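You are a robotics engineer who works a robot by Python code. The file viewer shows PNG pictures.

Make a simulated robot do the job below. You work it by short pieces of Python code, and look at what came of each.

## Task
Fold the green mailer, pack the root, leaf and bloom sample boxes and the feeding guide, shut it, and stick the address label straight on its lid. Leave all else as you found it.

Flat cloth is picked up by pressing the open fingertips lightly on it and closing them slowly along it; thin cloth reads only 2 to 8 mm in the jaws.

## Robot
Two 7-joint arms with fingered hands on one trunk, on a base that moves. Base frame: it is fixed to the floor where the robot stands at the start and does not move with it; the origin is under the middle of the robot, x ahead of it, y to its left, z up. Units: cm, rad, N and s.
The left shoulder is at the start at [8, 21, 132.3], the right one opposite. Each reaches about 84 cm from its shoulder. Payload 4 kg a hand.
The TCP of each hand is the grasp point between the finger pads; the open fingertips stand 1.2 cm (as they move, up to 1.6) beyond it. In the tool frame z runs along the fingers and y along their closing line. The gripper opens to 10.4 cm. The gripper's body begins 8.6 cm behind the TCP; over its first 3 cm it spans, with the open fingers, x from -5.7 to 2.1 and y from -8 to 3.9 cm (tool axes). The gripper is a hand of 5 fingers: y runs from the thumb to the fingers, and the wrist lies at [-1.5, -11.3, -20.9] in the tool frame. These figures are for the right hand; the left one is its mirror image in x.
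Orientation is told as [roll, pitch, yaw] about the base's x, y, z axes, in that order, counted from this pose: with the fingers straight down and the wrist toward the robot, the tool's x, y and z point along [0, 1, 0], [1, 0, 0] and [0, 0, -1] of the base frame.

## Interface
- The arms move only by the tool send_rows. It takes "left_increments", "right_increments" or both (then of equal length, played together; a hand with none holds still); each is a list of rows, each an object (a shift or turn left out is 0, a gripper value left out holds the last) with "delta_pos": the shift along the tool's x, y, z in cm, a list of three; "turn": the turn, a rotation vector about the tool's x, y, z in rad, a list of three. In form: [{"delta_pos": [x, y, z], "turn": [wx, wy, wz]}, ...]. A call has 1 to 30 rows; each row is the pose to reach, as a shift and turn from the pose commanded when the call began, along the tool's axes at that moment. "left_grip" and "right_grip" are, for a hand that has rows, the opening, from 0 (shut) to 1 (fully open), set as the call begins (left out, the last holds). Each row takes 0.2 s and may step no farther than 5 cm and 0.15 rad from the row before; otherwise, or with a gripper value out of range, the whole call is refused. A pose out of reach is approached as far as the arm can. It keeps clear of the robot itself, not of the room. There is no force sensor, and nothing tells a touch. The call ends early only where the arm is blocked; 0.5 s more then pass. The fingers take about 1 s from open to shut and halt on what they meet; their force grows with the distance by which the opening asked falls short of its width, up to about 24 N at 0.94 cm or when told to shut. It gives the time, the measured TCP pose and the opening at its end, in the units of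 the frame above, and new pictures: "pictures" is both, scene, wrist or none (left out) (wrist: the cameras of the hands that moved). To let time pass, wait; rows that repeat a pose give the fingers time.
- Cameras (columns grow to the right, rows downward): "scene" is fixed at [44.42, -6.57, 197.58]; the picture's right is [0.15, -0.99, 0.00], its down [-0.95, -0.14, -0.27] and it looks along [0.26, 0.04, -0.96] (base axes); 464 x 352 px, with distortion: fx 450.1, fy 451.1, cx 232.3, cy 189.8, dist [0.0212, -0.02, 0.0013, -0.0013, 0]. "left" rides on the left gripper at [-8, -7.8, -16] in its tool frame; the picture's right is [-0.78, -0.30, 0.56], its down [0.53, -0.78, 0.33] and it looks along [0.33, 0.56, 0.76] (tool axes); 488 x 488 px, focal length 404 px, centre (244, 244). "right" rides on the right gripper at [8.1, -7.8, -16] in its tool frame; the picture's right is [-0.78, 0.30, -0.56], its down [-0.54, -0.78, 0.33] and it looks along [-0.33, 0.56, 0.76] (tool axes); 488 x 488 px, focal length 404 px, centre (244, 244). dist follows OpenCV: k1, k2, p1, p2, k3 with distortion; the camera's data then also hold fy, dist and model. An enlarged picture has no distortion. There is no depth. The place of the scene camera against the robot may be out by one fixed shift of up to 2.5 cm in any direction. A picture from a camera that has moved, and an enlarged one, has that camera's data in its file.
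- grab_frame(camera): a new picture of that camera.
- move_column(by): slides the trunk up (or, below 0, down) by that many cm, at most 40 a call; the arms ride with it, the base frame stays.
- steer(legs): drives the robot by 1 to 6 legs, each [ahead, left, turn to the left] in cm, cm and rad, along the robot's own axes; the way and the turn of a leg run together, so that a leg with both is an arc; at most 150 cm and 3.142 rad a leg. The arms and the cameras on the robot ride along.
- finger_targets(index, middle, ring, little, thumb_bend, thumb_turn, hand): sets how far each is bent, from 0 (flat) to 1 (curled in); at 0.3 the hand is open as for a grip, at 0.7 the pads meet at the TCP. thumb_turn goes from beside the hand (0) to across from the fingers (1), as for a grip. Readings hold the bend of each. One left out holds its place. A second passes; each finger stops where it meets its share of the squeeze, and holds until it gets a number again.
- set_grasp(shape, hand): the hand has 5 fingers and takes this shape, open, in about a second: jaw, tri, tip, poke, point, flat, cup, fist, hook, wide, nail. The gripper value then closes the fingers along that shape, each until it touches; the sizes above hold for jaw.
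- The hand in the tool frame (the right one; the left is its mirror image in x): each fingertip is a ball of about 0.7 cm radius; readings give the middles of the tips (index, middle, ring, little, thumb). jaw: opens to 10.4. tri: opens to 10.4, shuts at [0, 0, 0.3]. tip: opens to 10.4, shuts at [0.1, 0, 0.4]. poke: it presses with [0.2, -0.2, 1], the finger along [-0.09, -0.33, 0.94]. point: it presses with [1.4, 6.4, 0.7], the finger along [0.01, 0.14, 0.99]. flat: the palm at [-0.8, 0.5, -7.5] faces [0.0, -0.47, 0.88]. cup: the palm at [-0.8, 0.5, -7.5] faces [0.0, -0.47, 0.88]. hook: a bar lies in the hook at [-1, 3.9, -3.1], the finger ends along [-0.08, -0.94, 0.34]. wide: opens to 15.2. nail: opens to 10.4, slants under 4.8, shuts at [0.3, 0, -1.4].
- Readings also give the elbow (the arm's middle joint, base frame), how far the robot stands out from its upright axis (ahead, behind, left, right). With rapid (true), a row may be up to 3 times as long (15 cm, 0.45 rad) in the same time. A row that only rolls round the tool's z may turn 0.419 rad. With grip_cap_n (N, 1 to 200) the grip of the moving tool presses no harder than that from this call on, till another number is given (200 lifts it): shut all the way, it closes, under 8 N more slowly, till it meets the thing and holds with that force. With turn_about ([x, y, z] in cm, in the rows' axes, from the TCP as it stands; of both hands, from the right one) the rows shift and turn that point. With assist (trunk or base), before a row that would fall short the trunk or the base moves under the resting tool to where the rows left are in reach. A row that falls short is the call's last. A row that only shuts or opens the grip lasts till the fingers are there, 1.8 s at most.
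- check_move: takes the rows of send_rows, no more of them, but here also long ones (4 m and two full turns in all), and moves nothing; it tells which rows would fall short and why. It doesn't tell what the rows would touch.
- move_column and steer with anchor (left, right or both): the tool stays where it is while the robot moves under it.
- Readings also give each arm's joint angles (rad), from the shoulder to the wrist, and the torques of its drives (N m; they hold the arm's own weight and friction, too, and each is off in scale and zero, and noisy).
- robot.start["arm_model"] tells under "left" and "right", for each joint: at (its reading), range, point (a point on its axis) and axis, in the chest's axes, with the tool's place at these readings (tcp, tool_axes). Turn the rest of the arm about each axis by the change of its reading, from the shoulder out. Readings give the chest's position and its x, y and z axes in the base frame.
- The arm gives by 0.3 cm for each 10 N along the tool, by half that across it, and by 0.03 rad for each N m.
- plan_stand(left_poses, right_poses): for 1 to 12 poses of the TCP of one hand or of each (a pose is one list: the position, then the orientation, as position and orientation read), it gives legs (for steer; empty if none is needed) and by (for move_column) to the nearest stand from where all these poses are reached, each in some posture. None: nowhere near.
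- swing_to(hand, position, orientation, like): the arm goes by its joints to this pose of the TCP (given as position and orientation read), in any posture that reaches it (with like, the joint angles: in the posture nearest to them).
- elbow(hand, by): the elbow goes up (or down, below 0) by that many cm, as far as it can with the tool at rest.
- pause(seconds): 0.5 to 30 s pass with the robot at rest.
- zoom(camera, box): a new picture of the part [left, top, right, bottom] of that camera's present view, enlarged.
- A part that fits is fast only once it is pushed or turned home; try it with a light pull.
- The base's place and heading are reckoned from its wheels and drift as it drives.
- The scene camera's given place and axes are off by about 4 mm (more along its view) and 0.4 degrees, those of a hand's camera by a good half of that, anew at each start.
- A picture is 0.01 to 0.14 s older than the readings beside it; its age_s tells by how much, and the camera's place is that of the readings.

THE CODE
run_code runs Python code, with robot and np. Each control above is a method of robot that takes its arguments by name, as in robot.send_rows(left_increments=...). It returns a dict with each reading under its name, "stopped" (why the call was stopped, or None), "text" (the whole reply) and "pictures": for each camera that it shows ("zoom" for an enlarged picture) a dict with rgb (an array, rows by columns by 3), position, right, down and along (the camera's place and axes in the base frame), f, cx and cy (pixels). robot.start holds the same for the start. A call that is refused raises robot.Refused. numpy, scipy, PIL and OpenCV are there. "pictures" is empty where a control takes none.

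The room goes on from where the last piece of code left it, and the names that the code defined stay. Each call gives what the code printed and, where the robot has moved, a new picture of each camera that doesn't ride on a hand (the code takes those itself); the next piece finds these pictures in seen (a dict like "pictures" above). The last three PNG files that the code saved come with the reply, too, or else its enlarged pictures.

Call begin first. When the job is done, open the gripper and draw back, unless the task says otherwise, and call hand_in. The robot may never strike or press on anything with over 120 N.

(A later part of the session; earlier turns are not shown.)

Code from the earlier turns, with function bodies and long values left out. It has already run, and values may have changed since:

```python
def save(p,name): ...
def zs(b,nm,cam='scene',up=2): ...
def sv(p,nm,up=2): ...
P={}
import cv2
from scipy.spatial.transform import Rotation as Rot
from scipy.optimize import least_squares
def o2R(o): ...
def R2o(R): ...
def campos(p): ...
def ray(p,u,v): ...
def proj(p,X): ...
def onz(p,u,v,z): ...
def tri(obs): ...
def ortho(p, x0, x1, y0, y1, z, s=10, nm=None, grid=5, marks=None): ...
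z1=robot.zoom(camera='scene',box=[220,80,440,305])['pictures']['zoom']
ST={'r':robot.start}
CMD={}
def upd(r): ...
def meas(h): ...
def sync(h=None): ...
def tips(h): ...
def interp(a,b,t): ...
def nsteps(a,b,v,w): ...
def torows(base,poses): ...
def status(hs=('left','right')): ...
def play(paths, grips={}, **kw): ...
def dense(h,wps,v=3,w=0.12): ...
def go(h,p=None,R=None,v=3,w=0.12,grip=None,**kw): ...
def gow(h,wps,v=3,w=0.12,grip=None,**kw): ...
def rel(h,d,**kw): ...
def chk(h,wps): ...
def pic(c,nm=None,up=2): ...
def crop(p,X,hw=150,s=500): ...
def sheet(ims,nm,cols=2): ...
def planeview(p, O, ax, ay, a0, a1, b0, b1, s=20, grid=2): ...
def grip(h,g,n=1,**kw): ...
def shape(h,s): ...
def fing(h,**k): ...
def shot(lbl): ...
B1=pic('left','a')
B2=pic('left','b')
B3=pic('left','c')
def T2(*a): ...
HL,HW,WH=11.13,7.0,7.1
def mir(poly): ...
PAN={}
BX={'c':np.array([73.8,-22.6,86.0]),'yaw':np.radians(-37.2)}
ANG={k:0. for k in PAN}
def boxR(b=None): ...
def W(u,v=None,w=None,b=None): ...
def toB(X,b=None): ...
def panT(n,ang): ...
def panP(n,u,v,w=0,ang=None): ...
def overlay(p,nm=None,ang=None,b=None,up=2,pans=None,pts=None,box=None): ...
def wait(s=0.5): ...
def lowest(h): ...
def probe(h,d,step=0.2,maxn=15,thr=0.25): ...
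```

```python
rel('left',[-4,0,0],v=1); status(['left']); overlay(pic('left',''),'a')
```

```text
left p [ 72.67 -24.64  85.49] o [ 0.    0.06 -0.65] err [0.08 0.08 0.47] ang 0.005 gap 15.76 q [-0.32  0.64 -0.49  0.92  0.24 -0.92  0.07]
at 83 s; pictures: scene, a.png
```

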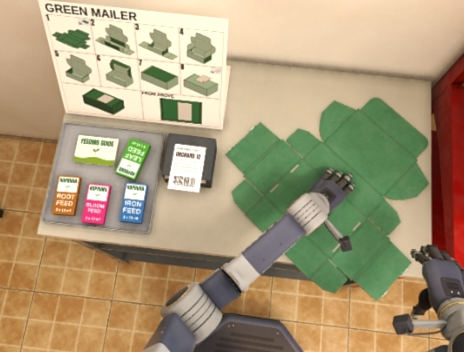

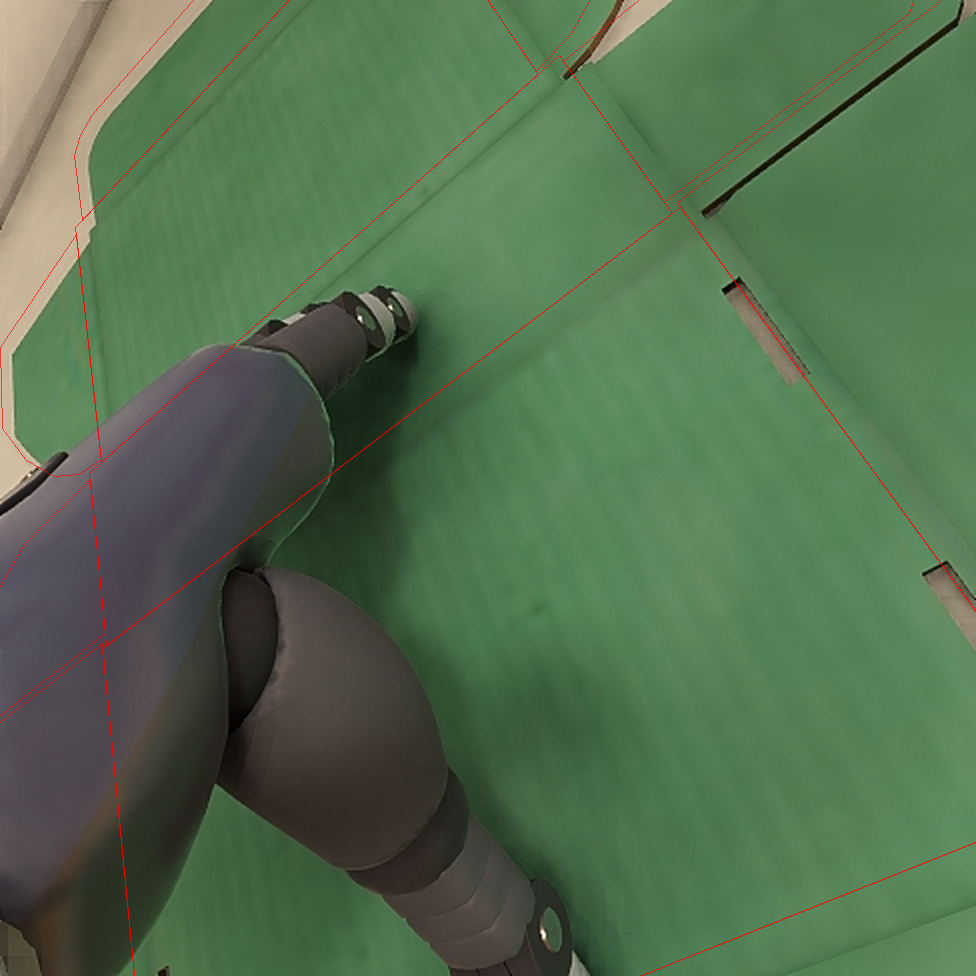

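```python
from scipy import ndimage as ndi
def gmask(p):
    a=np.asarray(p['rgb']).astype(float); return (a[...,1]-a[...,0])/(a.sum(2)+30)
def outline_pts(ang,pans=None,step=1.0):
    # sample free edges of the flat blank
    from matplotlib.path import Path
def inpoly(poly,u,v): return cv2.pointPolygonTest(np.array(poly,np.float32),(float(u),float(v)),False)>=0
EDG=[]
for n,(par,hp,ax,poly) in PAN.items():
    for i in range(len(poly)):
        a=np.array(poly[i],float);b=np.array(poly[(i+1)%len(poly)],float);Ln=np.linalg.norm(b-a)
        if Ln<1.5: continue
        t=(b-a)/Ln; nn=np.array([t[1],-t[0]])
        if inpoly(poly,*((a+b)/2+0.05*nn)): nn=-nn
        for s_ in np.arange(0.5,Ln-0.3,0.7):
            q=a+t*s_
            if any(inpoly(PAN[m][3],*(q+0.1*nn)) for m in PAN): continue
            EDG.append((n,q,nn,not any(inpoly(PAN[m][3],*(q+0.8*nn)) for m in PAN)))
def fitflat(p,b,pans=None,ang=None,iters=(2.0,1.0,0.6,0.4)):
    b={'c':b['c'].copy(),'yaw':b['yaw']}; G=gmask(p); A=np.asarray(p['rgb']).astype(float).mean(2)
    E=[e for e in EDG if e[3] and (pans is None or e[0] in pans)]
    for rng in iters:
        rows=[];rhs=[]
        ts=np.linspace(-rng-0.3,rng+0.3,41)
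        for n,q,nn,_ in E:
            X=W(np.array([[*(q+t*nn),0] for t in ts]),b=b); uv=proj(p,X)-0.5
            if uv.min()<1 or uv[:,0].max()>G.shape[1]-2 or uv[:,1].max()>G.shape[0]-2: continue
            g=ndi.map_coordinates(G,[uv[:,1],uv[:,0]],order=1); br=ndi.map_coordinates(A,[uv[:,1],uv[:,0]],order=1)
            if g[0]<0.08 or g[-1]>-0.01 or br[-1]<110: continue
            k=np.argmax(g<(g[0]*0.4+g[-1]*0.6)); rows.append([nn[0],nn[1],-q[1]*nn[0]+q[0]*nn[1]]); rhs.append(ts[k]-(ts[1]-ts[0])/2)
        rows=np.array(rows);rhs=np.array(rhs)
        x=least_squares(lambda x:rows@x-rhs,np.zeros(3),loss='soft_l1',f_scale=0.1).x
        b['c']=W(x[0],x[1],0,b=b); b['yaw']+=x[2]
    print('fit n',len(rhs),'rms %.2f'%np.std(rows@x-rhs),b['c'],'yaw %.2f'%np.degrees(b['yaw']))
    return b
SOFF=np.zeros(3)
b1=fitflat(B1,BX);b2=fitflat(B2,BX);b3=fitflat(B3,BX)
bs=fitflat(z1,BX); SOFF=(b1['c']+b2['c']+b3['c'])/3-bs['c']; print(SOFF)
def scz(box=[200,70,450,320]):
    p=robot.zoom(camera='scene',box=box)['pictures']['zoom']; P['zoom']=p; return p
p=scz(); BX.update(fitflat(p,BX)); overlay(p,'a')
```

```text
fit n 104 rms 0.09 [ 73.75 -22.65  86.15] yaw -37.24
fit n 97 rms 0.10 [ 73.74 -22.69  86.15] yaw -37.19
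fit n 86 rms 0.04 [ 73.76 -22.72  86.15] yaw -37.27
fit n 210 rms 0.10 [ 74.79 -23.96  86.15] yaw -36.96
[-1.04  1.27  0.  ]
fit n 214 rms 0.10 [ 72.63 -22.38  86.15] yaw -37.14
at 83 s; pictures: a.png
```

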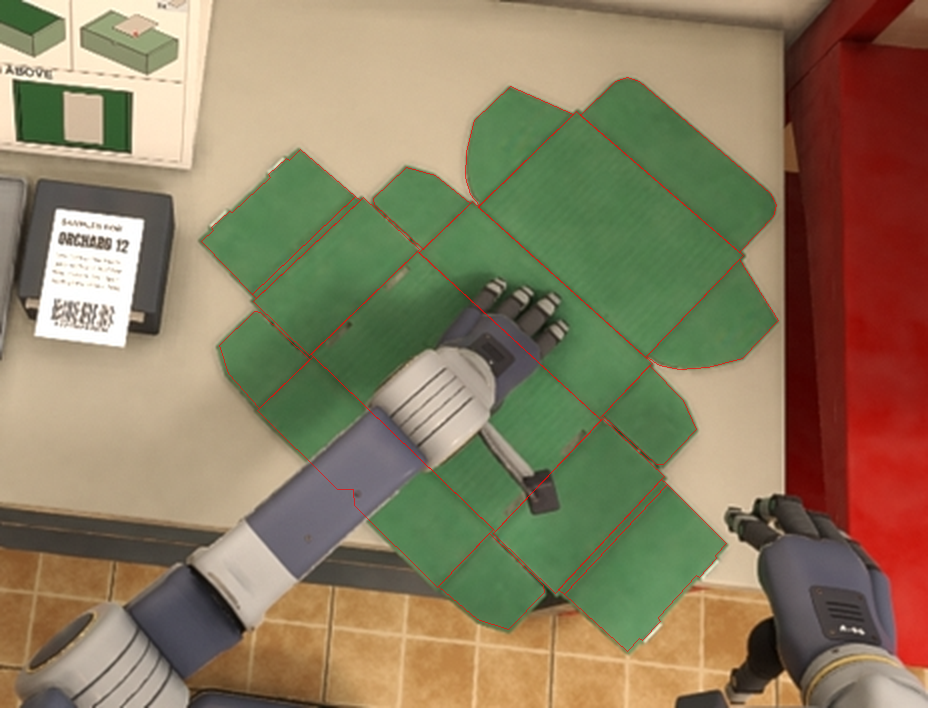

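```python
rel('left',[0,0,6]); shape('left','jaw'); grip('left',0.3)
go('left',W(2,2.5,4),[0,0,-1.45]); go('left',W(2,2.5,1.5),v=1.5); 
probe('left',[0,0,-1],step=0.25,maxn=5,thr=0.4)
fing('right',index=0.0,middle=0.95,ring=0.95,little=0.95,thumb_bend=0.9,thumb_turn=0.6); wait(1); print(ST['r']['right_fingertips'])
def tipPose(h,X,o,k=0,off=None):
    R=o2R(o) if np.shape(o)==(3,) else o
    t=np.array(ST['r'][h+'_fingertips'][k]) if off is None else np.array(off)
    return (np.array(X,float)-R@t,R)
def arcF(a,u,r,off=0.9):
    a=np.radians(a); return W(u,-HW-r*np.cos(a)-off*np.sin(a), r*np.sin(a)-off*np.cos(a))
wps=[tipPose('right',[50,-26,95],[0,-0.5,-0.2]),tipPose('right',[50,-22,84],[0,-0.68,-0.2]),tipPose('right',arcF(-8,9.7,6.2),[0,-0.68,-0.2])]
wps+=[tipPose('right',arcF(a,9.7,5.8),[0,np.interp(a,[0,20,90,130],[-0.68,-0.6,0.0,0.2]),-0.2]) for a in range(10,131,20)]
print([w[0] for w in wps]); print(chk('right',wps))
```

```text
-87.40 e 0.03 [-87.02 -86.88 -87.25 -88.66 -87.15] [-0.52 13.2   0.98  4.33  0.37  0.53 -0.16]
-87.15 e -0.21 [-87.01 -86.87 -87.24 -88.65 -87.14] [-0.57 11.96  0.79  3.47  0.12  0.53 -0.19]
[[1.06, 9.42, -2.19], [-0.97, -1.46, -4.5], [-2.3, -2.1, -3.97], [-3.3, -1.38, -2.62], [3.5, 2.6, -2.37]]
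[array([ 42.72, -25.61,  88.56]), array([ 43.96, -21.86,  76.37]), array([ 50.36, -22.11,  76.77]), array([ 50.18, -22.14,  78.89]), array([ 49.64, -22.21,  81.73]), array([ 49.49, -22.64,  84.79]), array([ 49.99, -23.45,  87.53]), array([ 51.03, -24.51,  89.76]), array([ 52.49, -25.71,  90.67]), array([ 53.93, -26.84,  90.9 ])]
every row is in reach
right fingertips at the last pose, as now bent (base frame): [[63.6, -27.7, 91.1], [53.3, -27.7, 95.5], [52.2, -28.8, 95.2], [52.4, -29.9, 93.7], [57.6, -24.0, 92.7]]
at 94 s; pictures: scene
```

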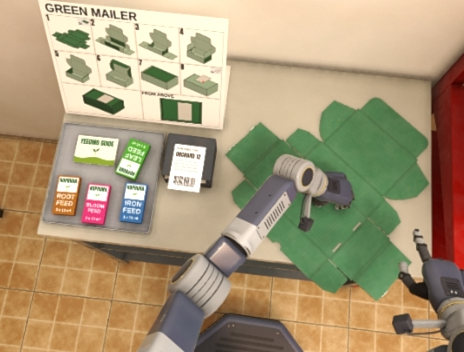

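```python
rel('left',[0,0,-0.2],v=1)
gow('right',wps[:2]); gow('right',wps[2:3],v=1.5); pic('right','a'); 
gow('right',wps[3:6],v=0.8,w=0.06); status(); pic('right','b'); pic('left','c')
```

```text
left p [ 73.78 -25.6   87.86] o [ 0.01 -0.   -1.45] err [ 0.37 -0.11  0.91] ang 0.007 gap 3.1 q [-0.29  0.88 -0.43  0.57  0.92 -1.06 -1.13]
right p [ 49.47 -22.77  84.68] o [-0.   -0.34 -0.2 ] err [-0.02 -0.13 -0.11] ang 0.006 gap 5.41 q [ 0.23 -0.73 -0.59  1.76 -1.54 -0.56  1.42]
at 102 s; pictures: scene, a.png, b.png, c.png
```

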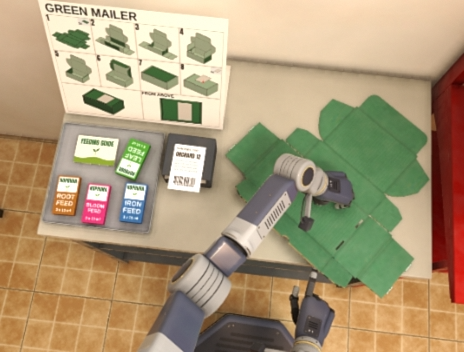

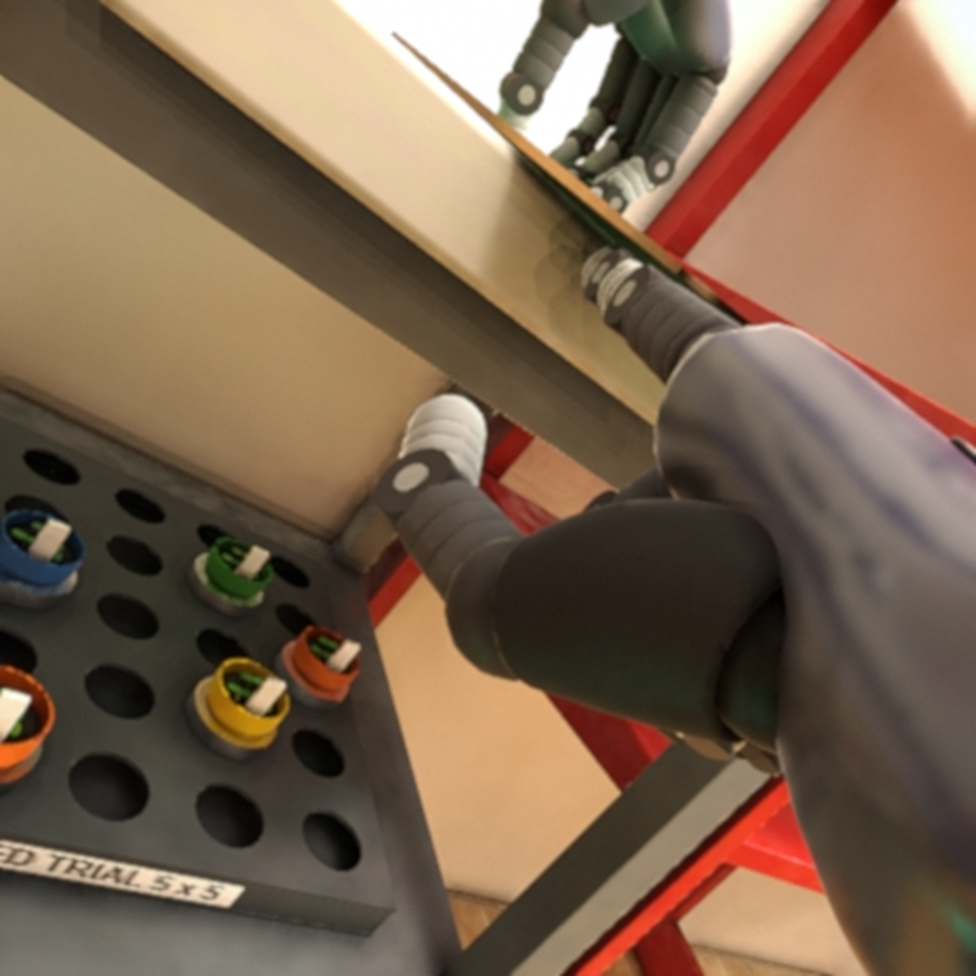

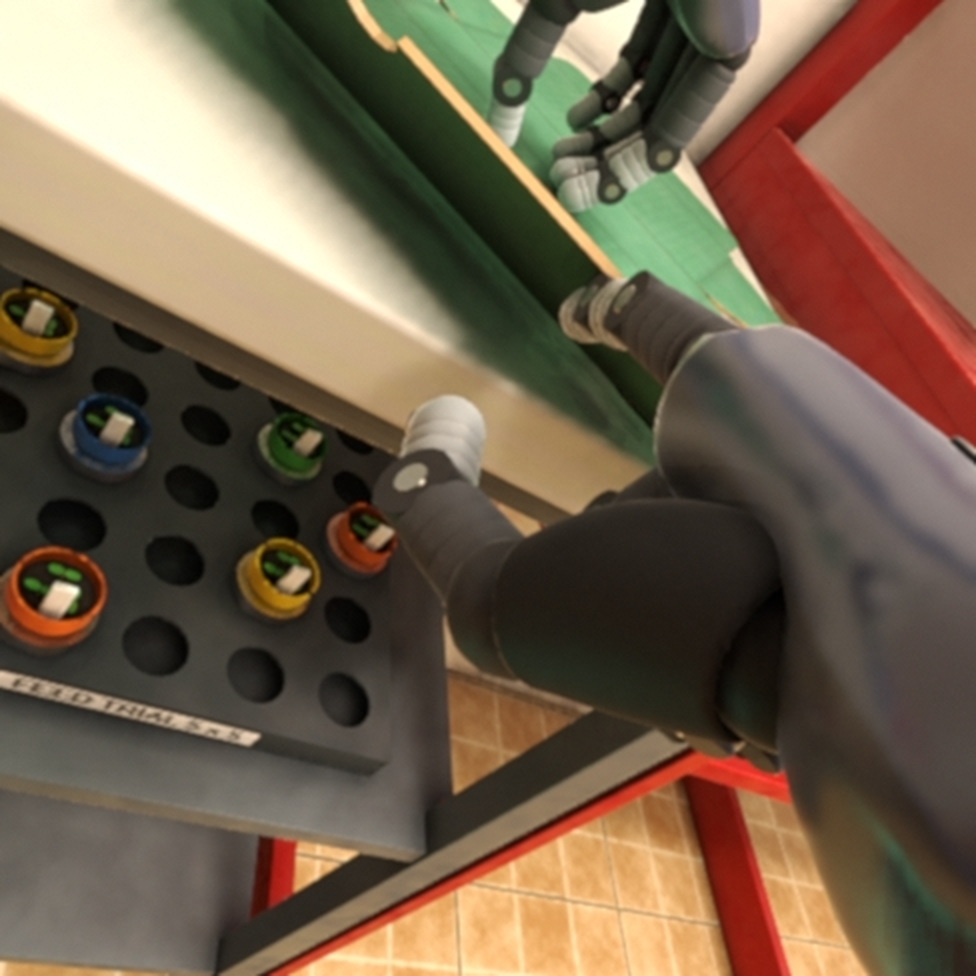

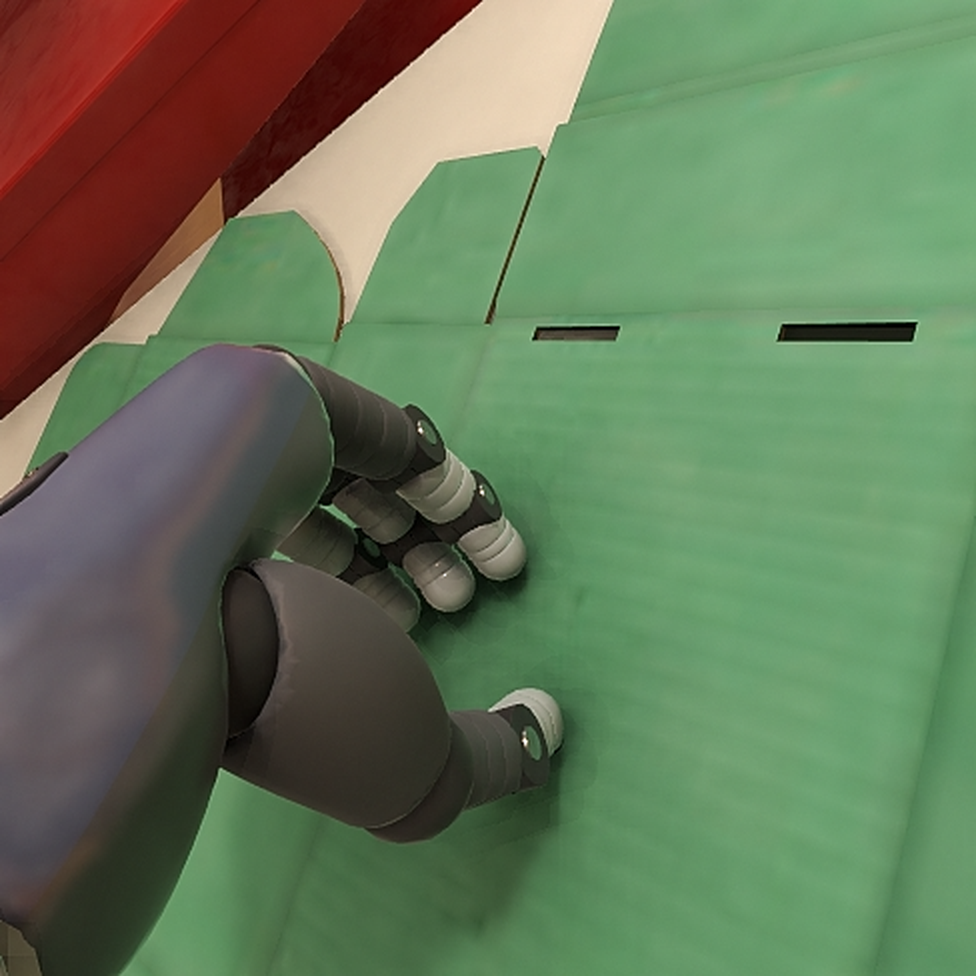

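```python
def fitpts(obs,free,ang=None,pose=True,b=None,verbose=True):
    # obs: list of (pic, px, py (2x pixels), panel, u, v)
    ang=dict(ang or ANG); b0=b or BX
    def unpack(x):
        a=dict(ang); bb={'c':b0['c'].copy(),'yaw':b0['yaw']}
        for i,n in enumerate(free): a[n]=x[i]
        if pose: bb['c'][:2]+=x[len(free):len(free)+2]; bb['yaw']+=np.radians(x[-1])
        return a,bb
    def res(x):
        a,bb=unpack(x); return np.concatenate([proj(o[0],W(panP(o[3],o[4],o[5],0,a),b=bb))[0]*2-np.array(o[1:3]) for o in obs])
    x0=np.array([ang[n] for n in free]+([0,0,0] if pose else []),float)
    s=least_squares(res,x0); a,bb=unpack(s.x)
    if verbose: print({n:round(a[n],1) for n in free},bb['c'],'yaw %.1f'%np.degrees(bb['yaw']),'res',np.round(s.fun).astype(int))
    return a,bb
print(ST['r']['right_fingertips'][0],toB(tips('right')[0]),ST['r']['right_joint torques'],ST['r']['left_joint torques'])
ANG['front']=40
overlay(P['right'],'a',pans=['front','earFR','earFL'])
gow('right',[wps[4],wps[3]],v=0.8,w=0.06); wait(1); status()
print(ST['r']['right_fingertips'][0],toB(tips('right')[0]),ST['r']['right_joint torques'],ST['r']['left_joint torques'])
overlay(pic('right',''),'b',pans=['front','earFR','earFL']); overlay(scz(),'c')
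```

```text
[1.05, 8.96, -1.97] [  9.98 -11.64   3.36] [0.55, -0.73, -2.45, 6.61, -1.23, 0.65, 0.0] [0.11, 7.76, 0.33, 1.54, -0.25, -0.47, -0.14]
left p [ 73.64 -25.36  87.5 ] o [-0.   -0.   -1.45] err [0.23 0.13 0.55] ang 0.006 gap 3.15 q [-0.29  0.87 -0.43  0.57  0.92 -1.06 -1.13]
right p [ 50.3  -22.07  78.86] o [ 0.   -0.64 -0.2 ] err [ 0.12  0.07 -0.03] ang 0.003 gap 5.9 q [-0.01 -0.48 -0.62  1.25 -2.07 -0.96  2.22]
[0.47, 9.4, -2.16] [ 10.11 -12.55   0.05] [0.34, -2.5, -1.57, 4.18, -0.75, -0.97, -0.04] [0.06, 10.59, 0.47, 2.89, -0.07, 0.32, -0.23]
at 105 s; pictures: scene, a.png, b.png, c.png
```

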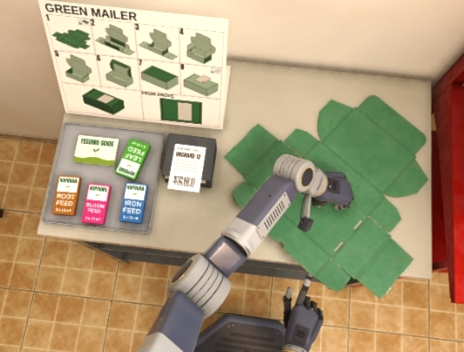

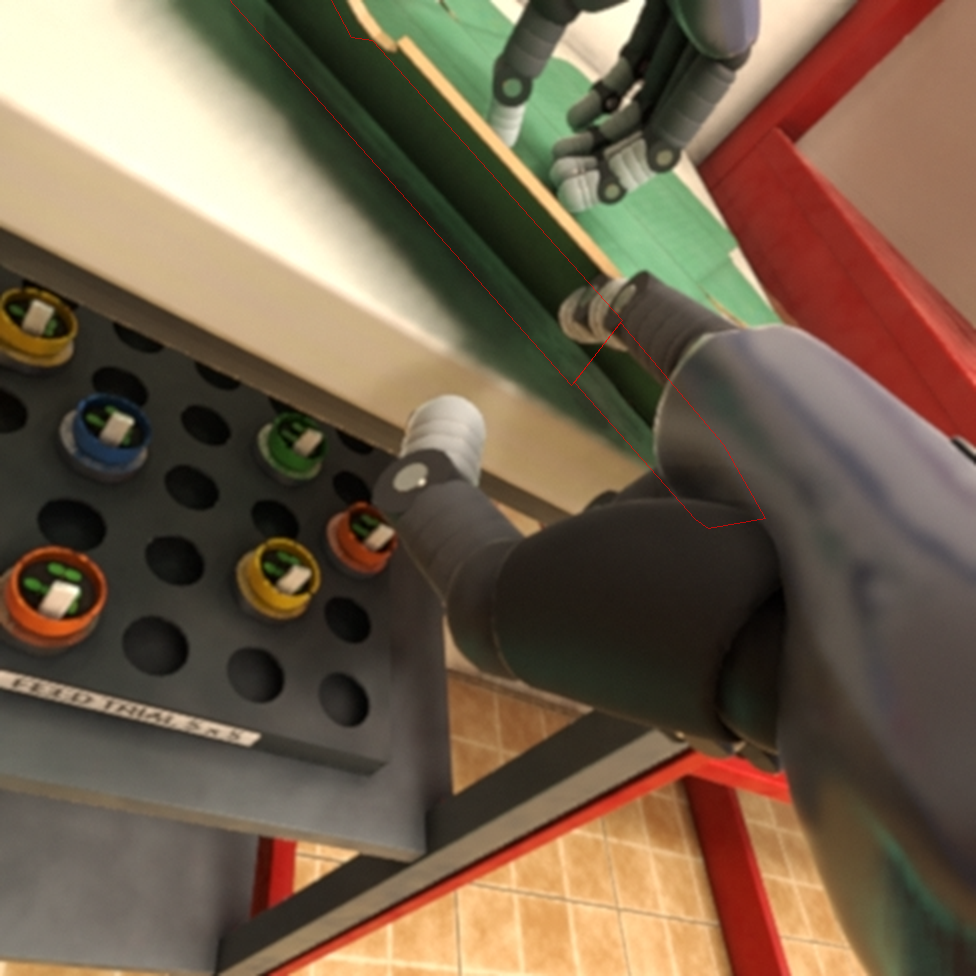

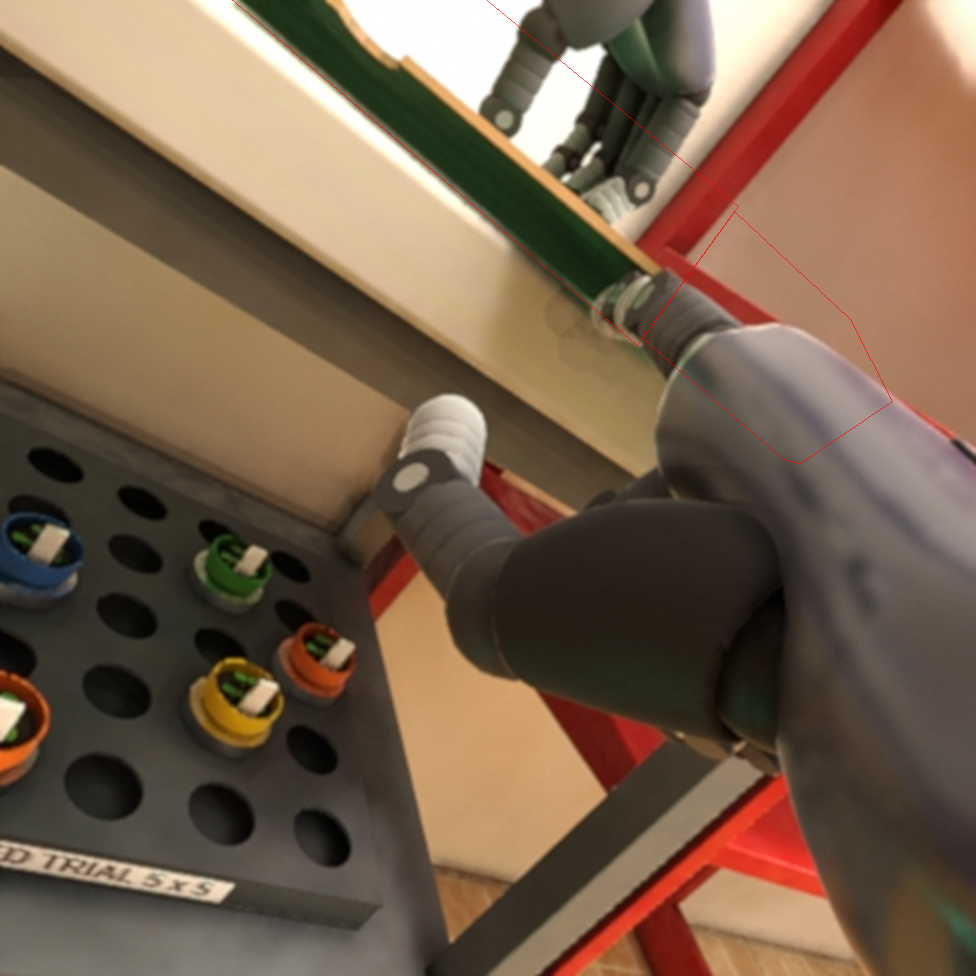

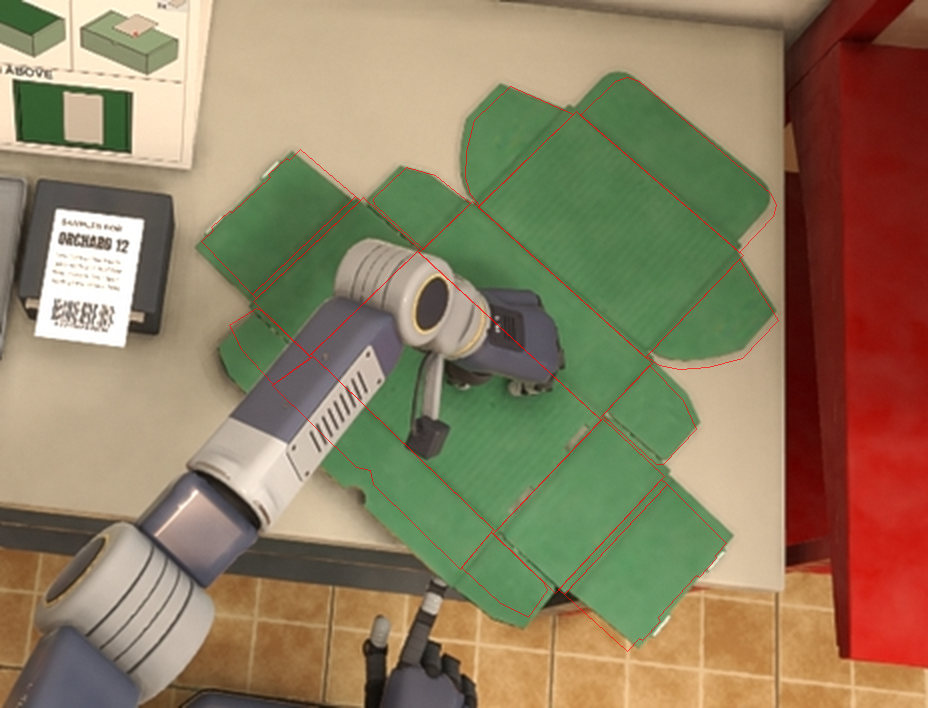

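```python
rel('right',[-2,0,-2],v=1.5); rel('right',[-7,0,0])
rel('left',[0,0,8]); go('left',[62,0,106],[0,0,-0.6])
ANG['front']=0
p=scz(); BX.update(fitflat(p,BX,pans=[k for k in PAN if k not in('front','earFL','earFR')]))
shape('right','jaw'); grip('right',0.45)
G=W(12.8,-11.6,0.2); print(G)
o=[0,-1.5,-0.3]
print(chk('right',[(G+[-7,2,0],o),(G,o),(G+[-3,-6,0],[0,-1.5,0.33])]))
go('right',G+[-7,2,0],o); status(['right']); overlay(pic('right',''),'a',pts=[G]); overlay(scz(),'b',pts=[G])
```

```text
fit n 179 rms 0.11 [ 72.76 -22.54  86.15] yaw -35.27
[ 55.9  -26.29  86.35]
right hand would fall short: row 5 (row 5: joint 5, 7 at its end (1 is at the shoulder); short by 2.7 cm and 0.244 rad; another posture of the arm reaches the last pose; with assist the robot looks for a place from which the rows are in reach)
right fingertips at the last pose, as now bent (base frame): [[53.3, -31.5, 89.2], [53.8, -33.1, 89.2], [54.0, -34.8, 89.4], [53.4, -36.7, 89.7], [53.0, -32.3, 83.2]]
right p [ 48.94 -24.23  86.06] o [-0.02 -1.5  -0.28] err [ 0.04  0.06 -0.29] ang 0.004 gap 4.69 q [ 0.9  -0.27 -1.26  0.38 -2.74 -2.01  2.72]
at 117 s; pictures: scene, a.png, b.png
```

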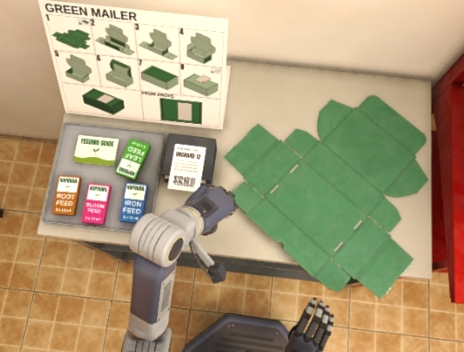

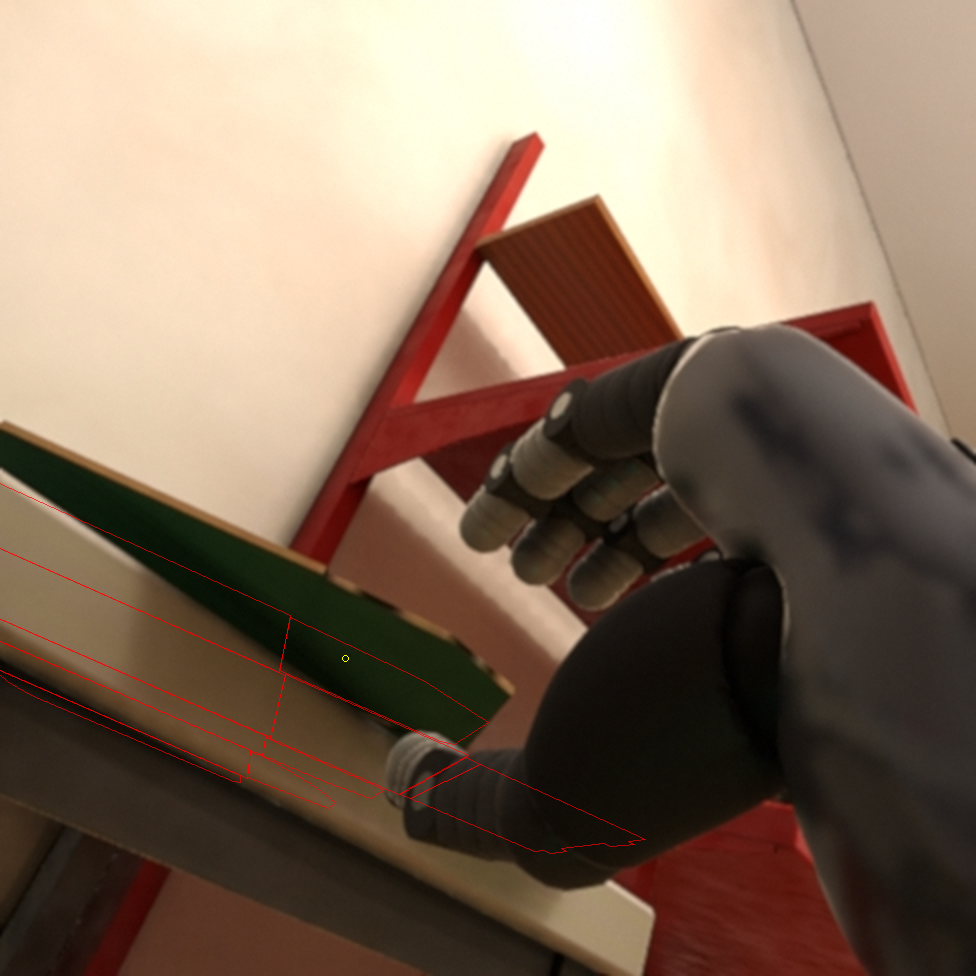

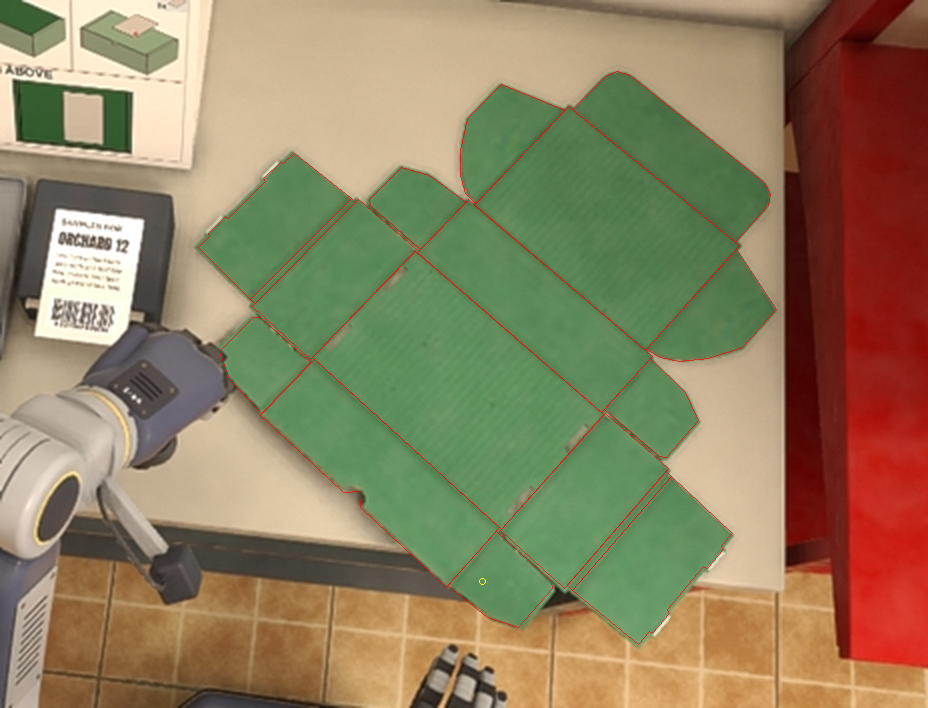

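```python
AM=robot.start['arm_model']
def chest(): 
    r=ST['r']; return np.array(r['chest position']),np.array(r['chest axes']).T
def rotm(a,t):
    a=a/np.linalg.norm(a);K=np.array([[0,-a[2],a[1]],[a[2],0,-a[0]],[-a[1],a[0],0]]); return np.eye(3)+np.sin(t)*K+(1-np.cos(t))*K@K
AMn={h:{k:np.array(v,float) for k,v in AM[h].items()} for h in AM}
def fk(h,q,dz=0,full=False,dxy=(0,0)):
    m=AMn[h]; cp,cR=chest(); R=cR.copy(); t=cp+[dxy[0],dxy[1],dz]; pts=[];axs=[]
    for i in range(7):
        pts.append(R@m['point'][i]+t); axs.append(R@m['axis'][i])
        Ri=rotm(m['axis'][i],q[i]-m['at'][i]); t=t+R@(m['point'][i]-Ri@m['point'][i]); R=R@Ri
    p=R@m['tcp']+t; Rt=R@m['tool_axes'].T
    return (p,Rt,np.array(pts),np.array(axs)) if full else (p,Rt)
def jac(h,q,**k):
    p,R,pts,axs=fk(h,q,full=True,**k); return np.vstack([np.cross(axs,p-pts).T,axs.T]),p,R
def ik(h,p,R,q0,it=60,**k):
    if np.shape(R)==(3,): R=o2R(R)
    lo,hi=AMn[h]['range'].T; q=np.clip(np.array(q0,float),lo,hi); Wt=np.array([1,1,1,20,20,20.])
    for i in range(it):
        J,pc,Rc=jac(h,q,**k); e=np.r_[p-pc,Rot.from_matrix(R@Rc.T).as_rotvec()]*Wt; J=J*Wt[:,None]
        Ji=J.T@np.linalg.inv(J@J.T+4*np.eye(6)); x=(q-(lo+hi)/2)/((hi-lo)/2)
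        dq=Ji@e+((np.eye(7)-np.linalg.pinv(J)@J)@(-0.25*x**3) if i<it-10 else 0)
        dq*=min(1,0.4/np.abs(dq).max()); q=np.clip(q+dq,lo,hi)
    pc,Rc=fk(h,q,**k); err=np.linalg.norm(p-pc)+20*Rot.from_matrix(R@Rc.T).magnitude()
    return q,err,np.minimum(q-lo,hi-q).min()
def iks(h,p,R,n=14,show=True,**k):
    rs=np.random.RandomState(0); lo,hi=AMn[h]['range'].T; out=[]
    for i in range(n):
        q0=ST['r'][h+'_joint angles'] if i==0 else lo+(hi-lo)*(0.15+0.7*rs.rand(7))
        q,e,m=ik(h,np.array(p,float),R,q0,**k)
        if e<0.3 and not any(np.abs(q-o[0]).max()<0.4 for o in out): out.append((q,m))
    out.sort(key=lambda o:-o[1])
    if show:
        for q,m in out[:4]: print('  q',q,'margin %.2f'%m,'elbow',fk(h,q,full=True,**k)[2][3])
        if not out: print('  none')
    return out
for h in ['left','right']: print(fk(h,ST['r'][h+'_joint angles'])[0],meas(h)[0])
def Rzy(z,y):
    z=np.array(z,float);z/=np.linalg.norm(z); y=np.array(y,float); y=y-z*(y@z); y/=np.linalg.norm(y); return np.stack([np.cross(y,z),y,z],1)
def hd(a): return np.array([np.cos(a),np.sin(a),0])
for nm,yy in [('fingers top',1),('thumb top',-1)]:
  for yaw,g in [(0,G),(0.64,G+[-3,-6,0])]:
    for dz in [0,-12]:
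        print(nm,yaw,dz); iks('right',g,Rzy(hd(yaw),[0,0,yy]),dz=dz)
```

```text
[ 61.68   0.13 106.24] [ 62.     0.16 106.08]
[ 48.62 -24.33  86.16] [ 48.94 -24.23  86.06]
fingers top 0 0
  q [ 0.85  0.01 -1.59  0.38  0.62  1.91 -0.27] margin 0.10 elbow [ 25.19 -36.52 102.33]
  q [-0.52  0.02 -0.21  0.35 -2.53 -1.92  2.89] margin 0.08 elbow [ 25.51 -36.09 102.3 ]
  q [-0.48  0.02 -0.26  0.35  0.61  1.93 -0.25] margin 0.08 elbow [ 25.51 -36.12 102.3 ]
  q [ 0.4   0.11 -1.71  0.35 -1.99 -2.    2.82] margin 0.01 elbow [ 29.   -38.25 102.54]
fingers top 0 -12
  q [-0.2  -0.4  -0.2   1.23  0.26  1.43 -0.34] margin 0.58 elbow [ 13.49 -38.02  93.39]
  q [-1.22 -0.39  0.2   1.23 -2.32 -1.63  2.48] margin 0.38 elbow [ 21.47 -47.36  93.38]
fingers top 0.64 0
  none
fingers top 0.64 -12
  q [-0.43 -0.4   0.57  1.17 -0.42  1.61  0.65] margin 0.39 elbow [ 14.06 -39.49  93.32]
  q [ 0.71 -0.26  0.05  1.17  2.2  -1.85 -2.2 ] margin 0.16 elbow [ 19.25 -28.55  91.87]
thumb top 0 0
  q [-0.63 -0.48 -0.12  1.68 -1.06 -0.71 -1.76] margin 0.67 elbow [ 14.   -44.39 106.64]
  q [-0.28 -0.52 -0.28  1.68  2.04  0.56  1.25] margin 0.64 elbow [ 10.85 -40.05 107.16]
  q [ 0.86 -0.84 -0.49  1.68  0.91 -0.2   1.63] margin 0.31 elbow [ 10.46 -17.78 113.63]
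  q [ 0.88 -0.85 -0.49  1.68 -2.19  0.22 -1.57] margin 0.30 elbow [ 10.8  -17.21 113.89]
thumb top 0 -12
  q [-0.44 -0.55 -0.25  2.11  2.33  0.88  0.91] margin 0.46 elbow [ 11.   -42.85  95.78]
  q [-0.8  -0.52 -0.05  2.11 -0.8  -1.02 -2.08] margin 0.46 elbow [ 14.92 -47.07  95.33]
  q [ 0.97 -1.13 -0.59  2.11  0.35 -0.41  1.98] margin 0.02 elbow [  9.92 -12.63 109.02]
thumb top 0.64 0
  q [ 0.28 -0.54  0.21  1.69  1.16 -1.01  1.47] margin 0.62 elbow [ 10.35 -29.85 107.5 ]
  q [-0.27 -0.63  0.39  1.69 -1.79  0.71 -1.54] margin 0.52 elbow [  7.77 -39.37 109.22]
  q [-1.36 -1.    0.38  1.69 -1.88 -0.18 -0.69] margin 0.16 elbow [ 20.22 -60.44 117.56]
  q [-1.36 -1.    0.38  1.69  1.26  0.18  2.45] margin 0.16 elbow [ 20.24 -60.45 117.57]
thumb top 0.64 -12
  q [ 0.16 -0.63  0.32  2.12  1.06 -1.15  1.85] margin 0.44 elbow [  7.77 -31.36  97.1 ]
  q [-0.14 -0.7   0.44  2.12 -2.02  0.98 -1.19] margin 0.44 elbow [  5.9  -36.97  98.51]
  q [-0.89  0.94  2.57  2.12  0.16 -1.99  0.8 ] margin 0.00 elbow [ 41.61 -14.87 103.9 ]
at 117 s; pictures: none, as the robot has not moved
```

```python
def swing(h,p,R,like=None):
    R=o2R(R) if np.shape(R)==(3,) else R
    a=dict(hand=h,position=[float(x) for x in p],orientation=[float(x) for x in R2o(R)])
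    if like is not None: a['like']=[float(x) for x in like]
    try: r=upd(robot.swing_to(**a))
    except robot.Refused as e: print('REFUSED',e); return False
    if r['stopped']: print('STOPPED',r['stopped']); sync(h); return False
    CMD[h]=(np.array(p,float),R); return True
go('right',[42,-28,90],[0,-1.2,-0.2])
Rg=Rzy(hd(0.0)+[0,0,0.1],[0,0,-1])
swing('right',[43,-28,90],Rg,[-0.63,-0.6,-0.12,1.8,-1.06,-0.71,-1.76]); status(['right'])
ANG['front']=8; G=W(panP('earFR',12.8,-11.7,-0.1)); print(G)
go('right',G+[-5,0,0],Rg); overlay(pic('right',''),'a',pts=[G])
```

```text
right p [ 43.03 -28.05  89.95] o [-3.12  1.47  0.02] err [ 0.03 -0.05 -0.05] ang 0.003 gap 4.69 q [-0.75 -0.81 -0.39  1.78 -1.55 -1.   -1.25]
[ 55.84 -26.25  86.71]
at 124 s; pictures: scene, a.png
```

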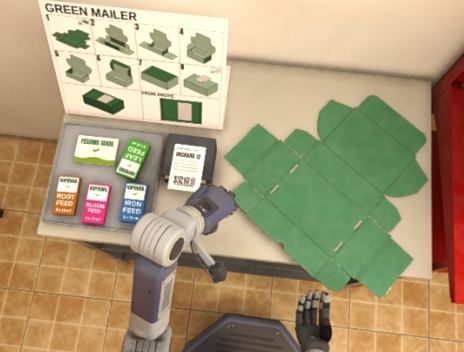

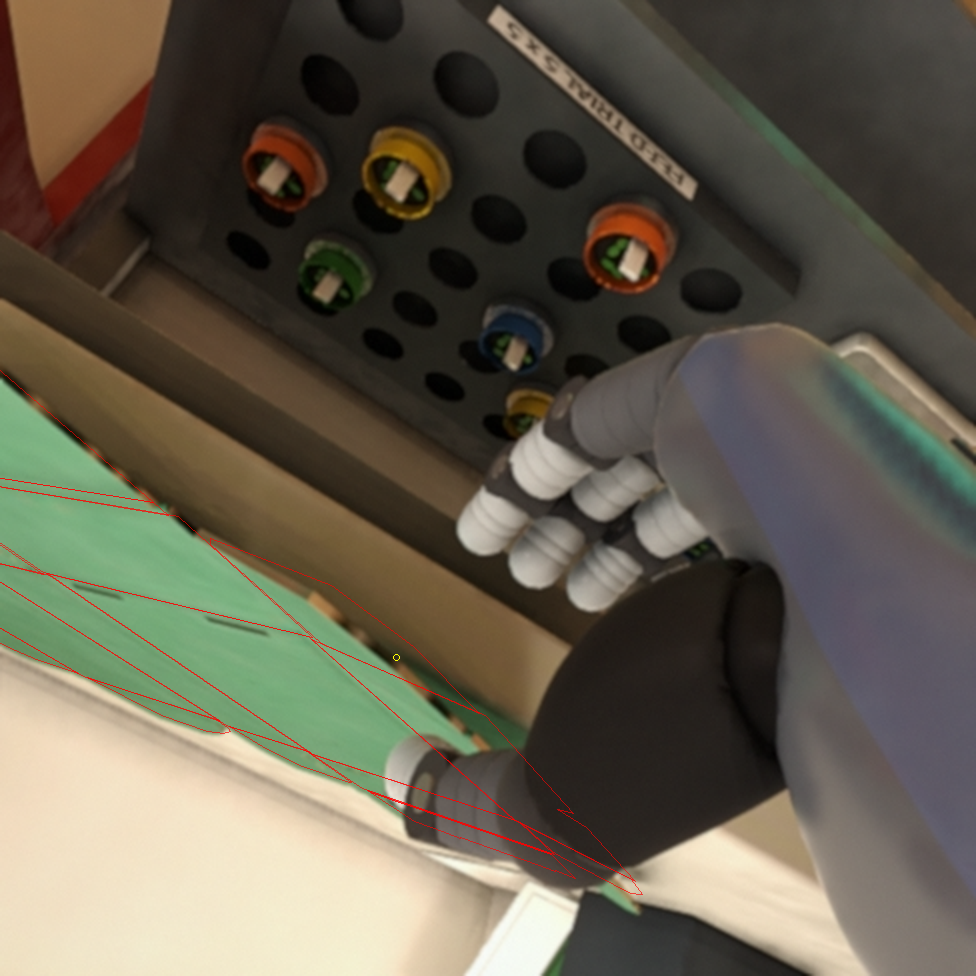

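```python
a,_=fitpts([(P['right'],312,598,'earFR',17.55,-12.35),(P['right'],368,645,'earFR',15.1,-13.6)],['front'],pose=False)
ANG.update(a); G=W(panP('earFR',12.8,-11.7,-0.1)); print(G)
Rg=Rzy(hd(0.0)+[0,0,-0.1],[0,0,-1])
go('right',G+[-4,0,0.3],Rg); go('right',G+[-0.3,0,0],v=1.5); grip('right',0.0,grip_cap_n=20); status(['right']); print(tips('right'))
pic('right','a')
```

```text
{'front': np.float64(13.3)} [ 72.76 -22.54  86.15] yaw -35.3 res [ 7  5 32 23]
[ 55.9  -26.29  87.13]
right p [ 55.66 -26.25  87.2 ] o [ 0.02  1.47 -3.12] err [0.06 0.04 0.07] ang 0.004 gap 0.0 q [-0.69 -0.48 -0.08  1.78 -0.83 -0.81 -1.95]
[[ 56.   -26.78  86.66]
 [ 55.92 -25.15  86.73]
 [ 55.76 -23.51  87.12]
 [ 54.43 -22.04  87.07]
 [ 56.08 -26.19  88.07]]
at 128 s; pictures: scene, a.png
```

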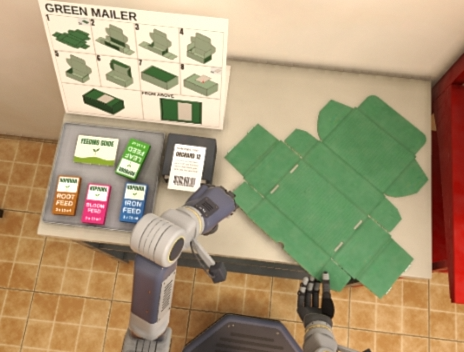

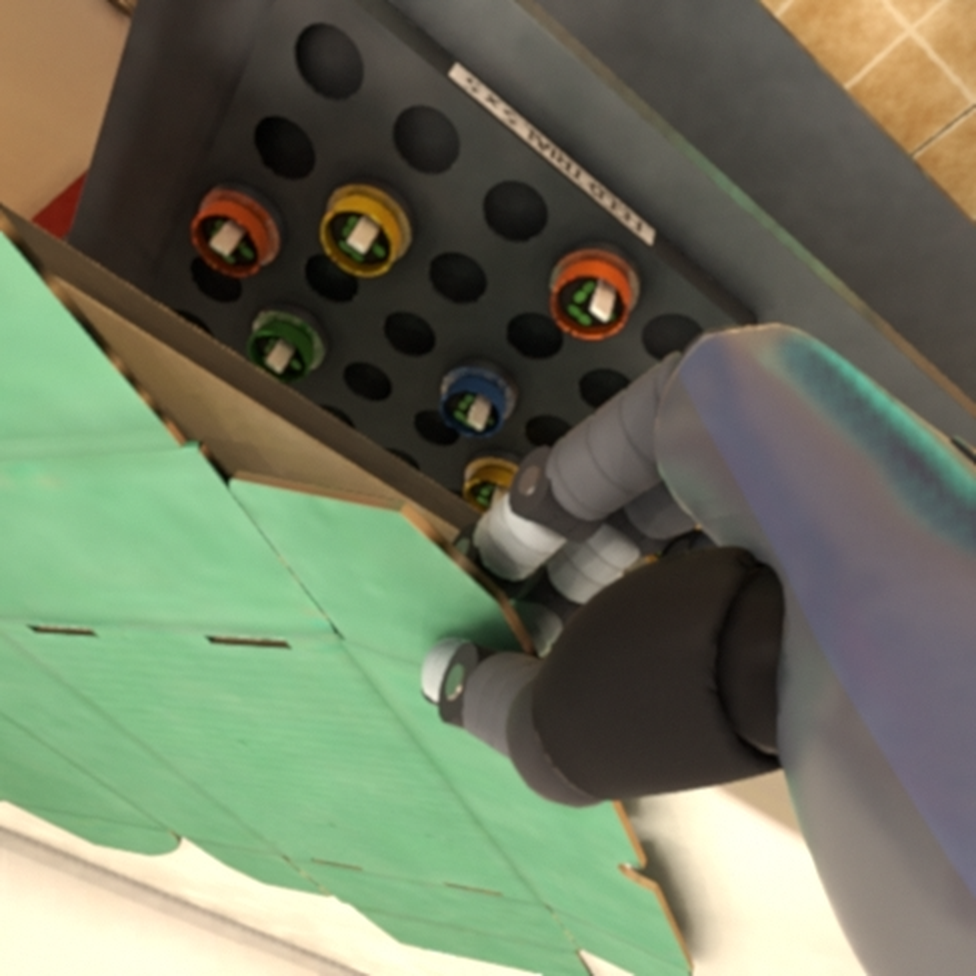

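```python
def Rz(a): return Rot.from_euler('z',a).as_matrix()
def carry(h,dp,dyaw,about=None,**kw):
    p,R=CMD[h]; c=p if about is None else np.array(about)
    n=max(1,int(np.ceil(max(np.linalg.norm(dp)/1.0,abs(dyaw)/0.04,abs(dyaw)*np.linalg.norm((p-c)[:2])))))
    ok=play({h:[(c+Rz(dyaw*t)@(p-c)+np.array(dp)*t,Rz(dyaw*t)@R) for t in np.arange(1,n+1)/n]},**kw)
    BX['c']=c+Rz(dyaw)@(BX['c']-c)+np.array([dp[0],dp[1],0]); BX['yaw']+=dyaw; return ok
NOF=[k for k in PAN if k not in('front','earFL','earFR')]
carry('right',[-1.5,-3,0],0.3); print(BX); status(['right'])
p=scz(); overlay(p,'a')
```

```text
{'c': array([ 69.38, -20.63,  86.15]), 'yaw': np.float64(-0.3155555018603761)}
right p [ 54.08 -29.19  87.19] o [-0.    1.47 -2.85] err [-0.02  0.1   0.06] ang 0.007 gap 0.0 q [-0.94 -0.73  0.21  1.86 -0.56 -0.47 -2.2 ]
at 131 s; pictures: scene, a.png
```

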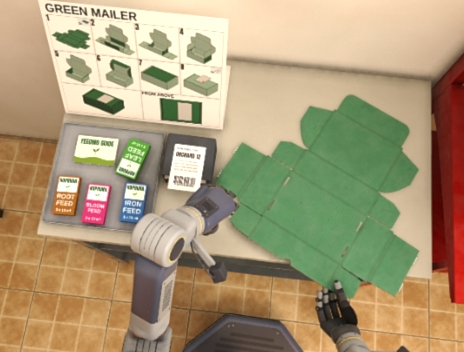

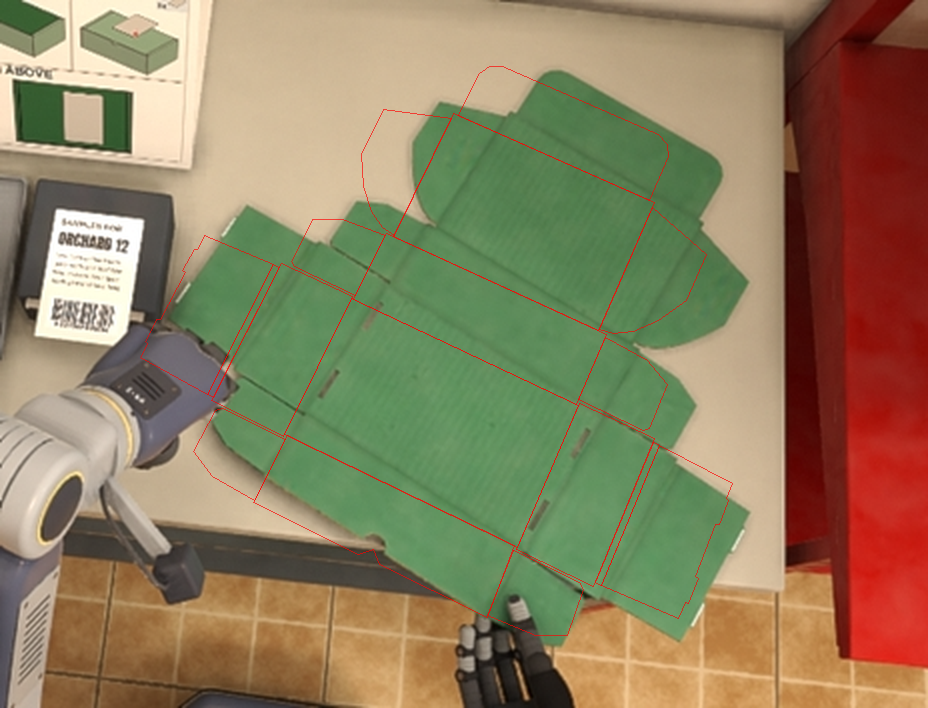

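```python
BX['c']=np.array([71,-22.6,86.15]);BX['yaw']=np.radians(-25)
BX.update(fitflat(p,BX,pans=NOF))
carry('right',[-3.3,-3.8,0],0.05); carry('right',[0,0,0],0.33); status(['right'])
p=scz([170,70,450,330]); overlay(p,'a')
```

```text
fit n 170 rms 0.11 [ 70.31 -22.48  86.15] yaw -24.89
right p [ 50.73 -33.    87.12] o [-0.03  1.47 -2.49] err [-0.07  0.09 -0.01] ang 0.003 gap 0.0 q [-1.25 -1.06  0.39  1.82 -0.52 -0.04 -2.13]
at 135 s; pictures: scene, a.png
```

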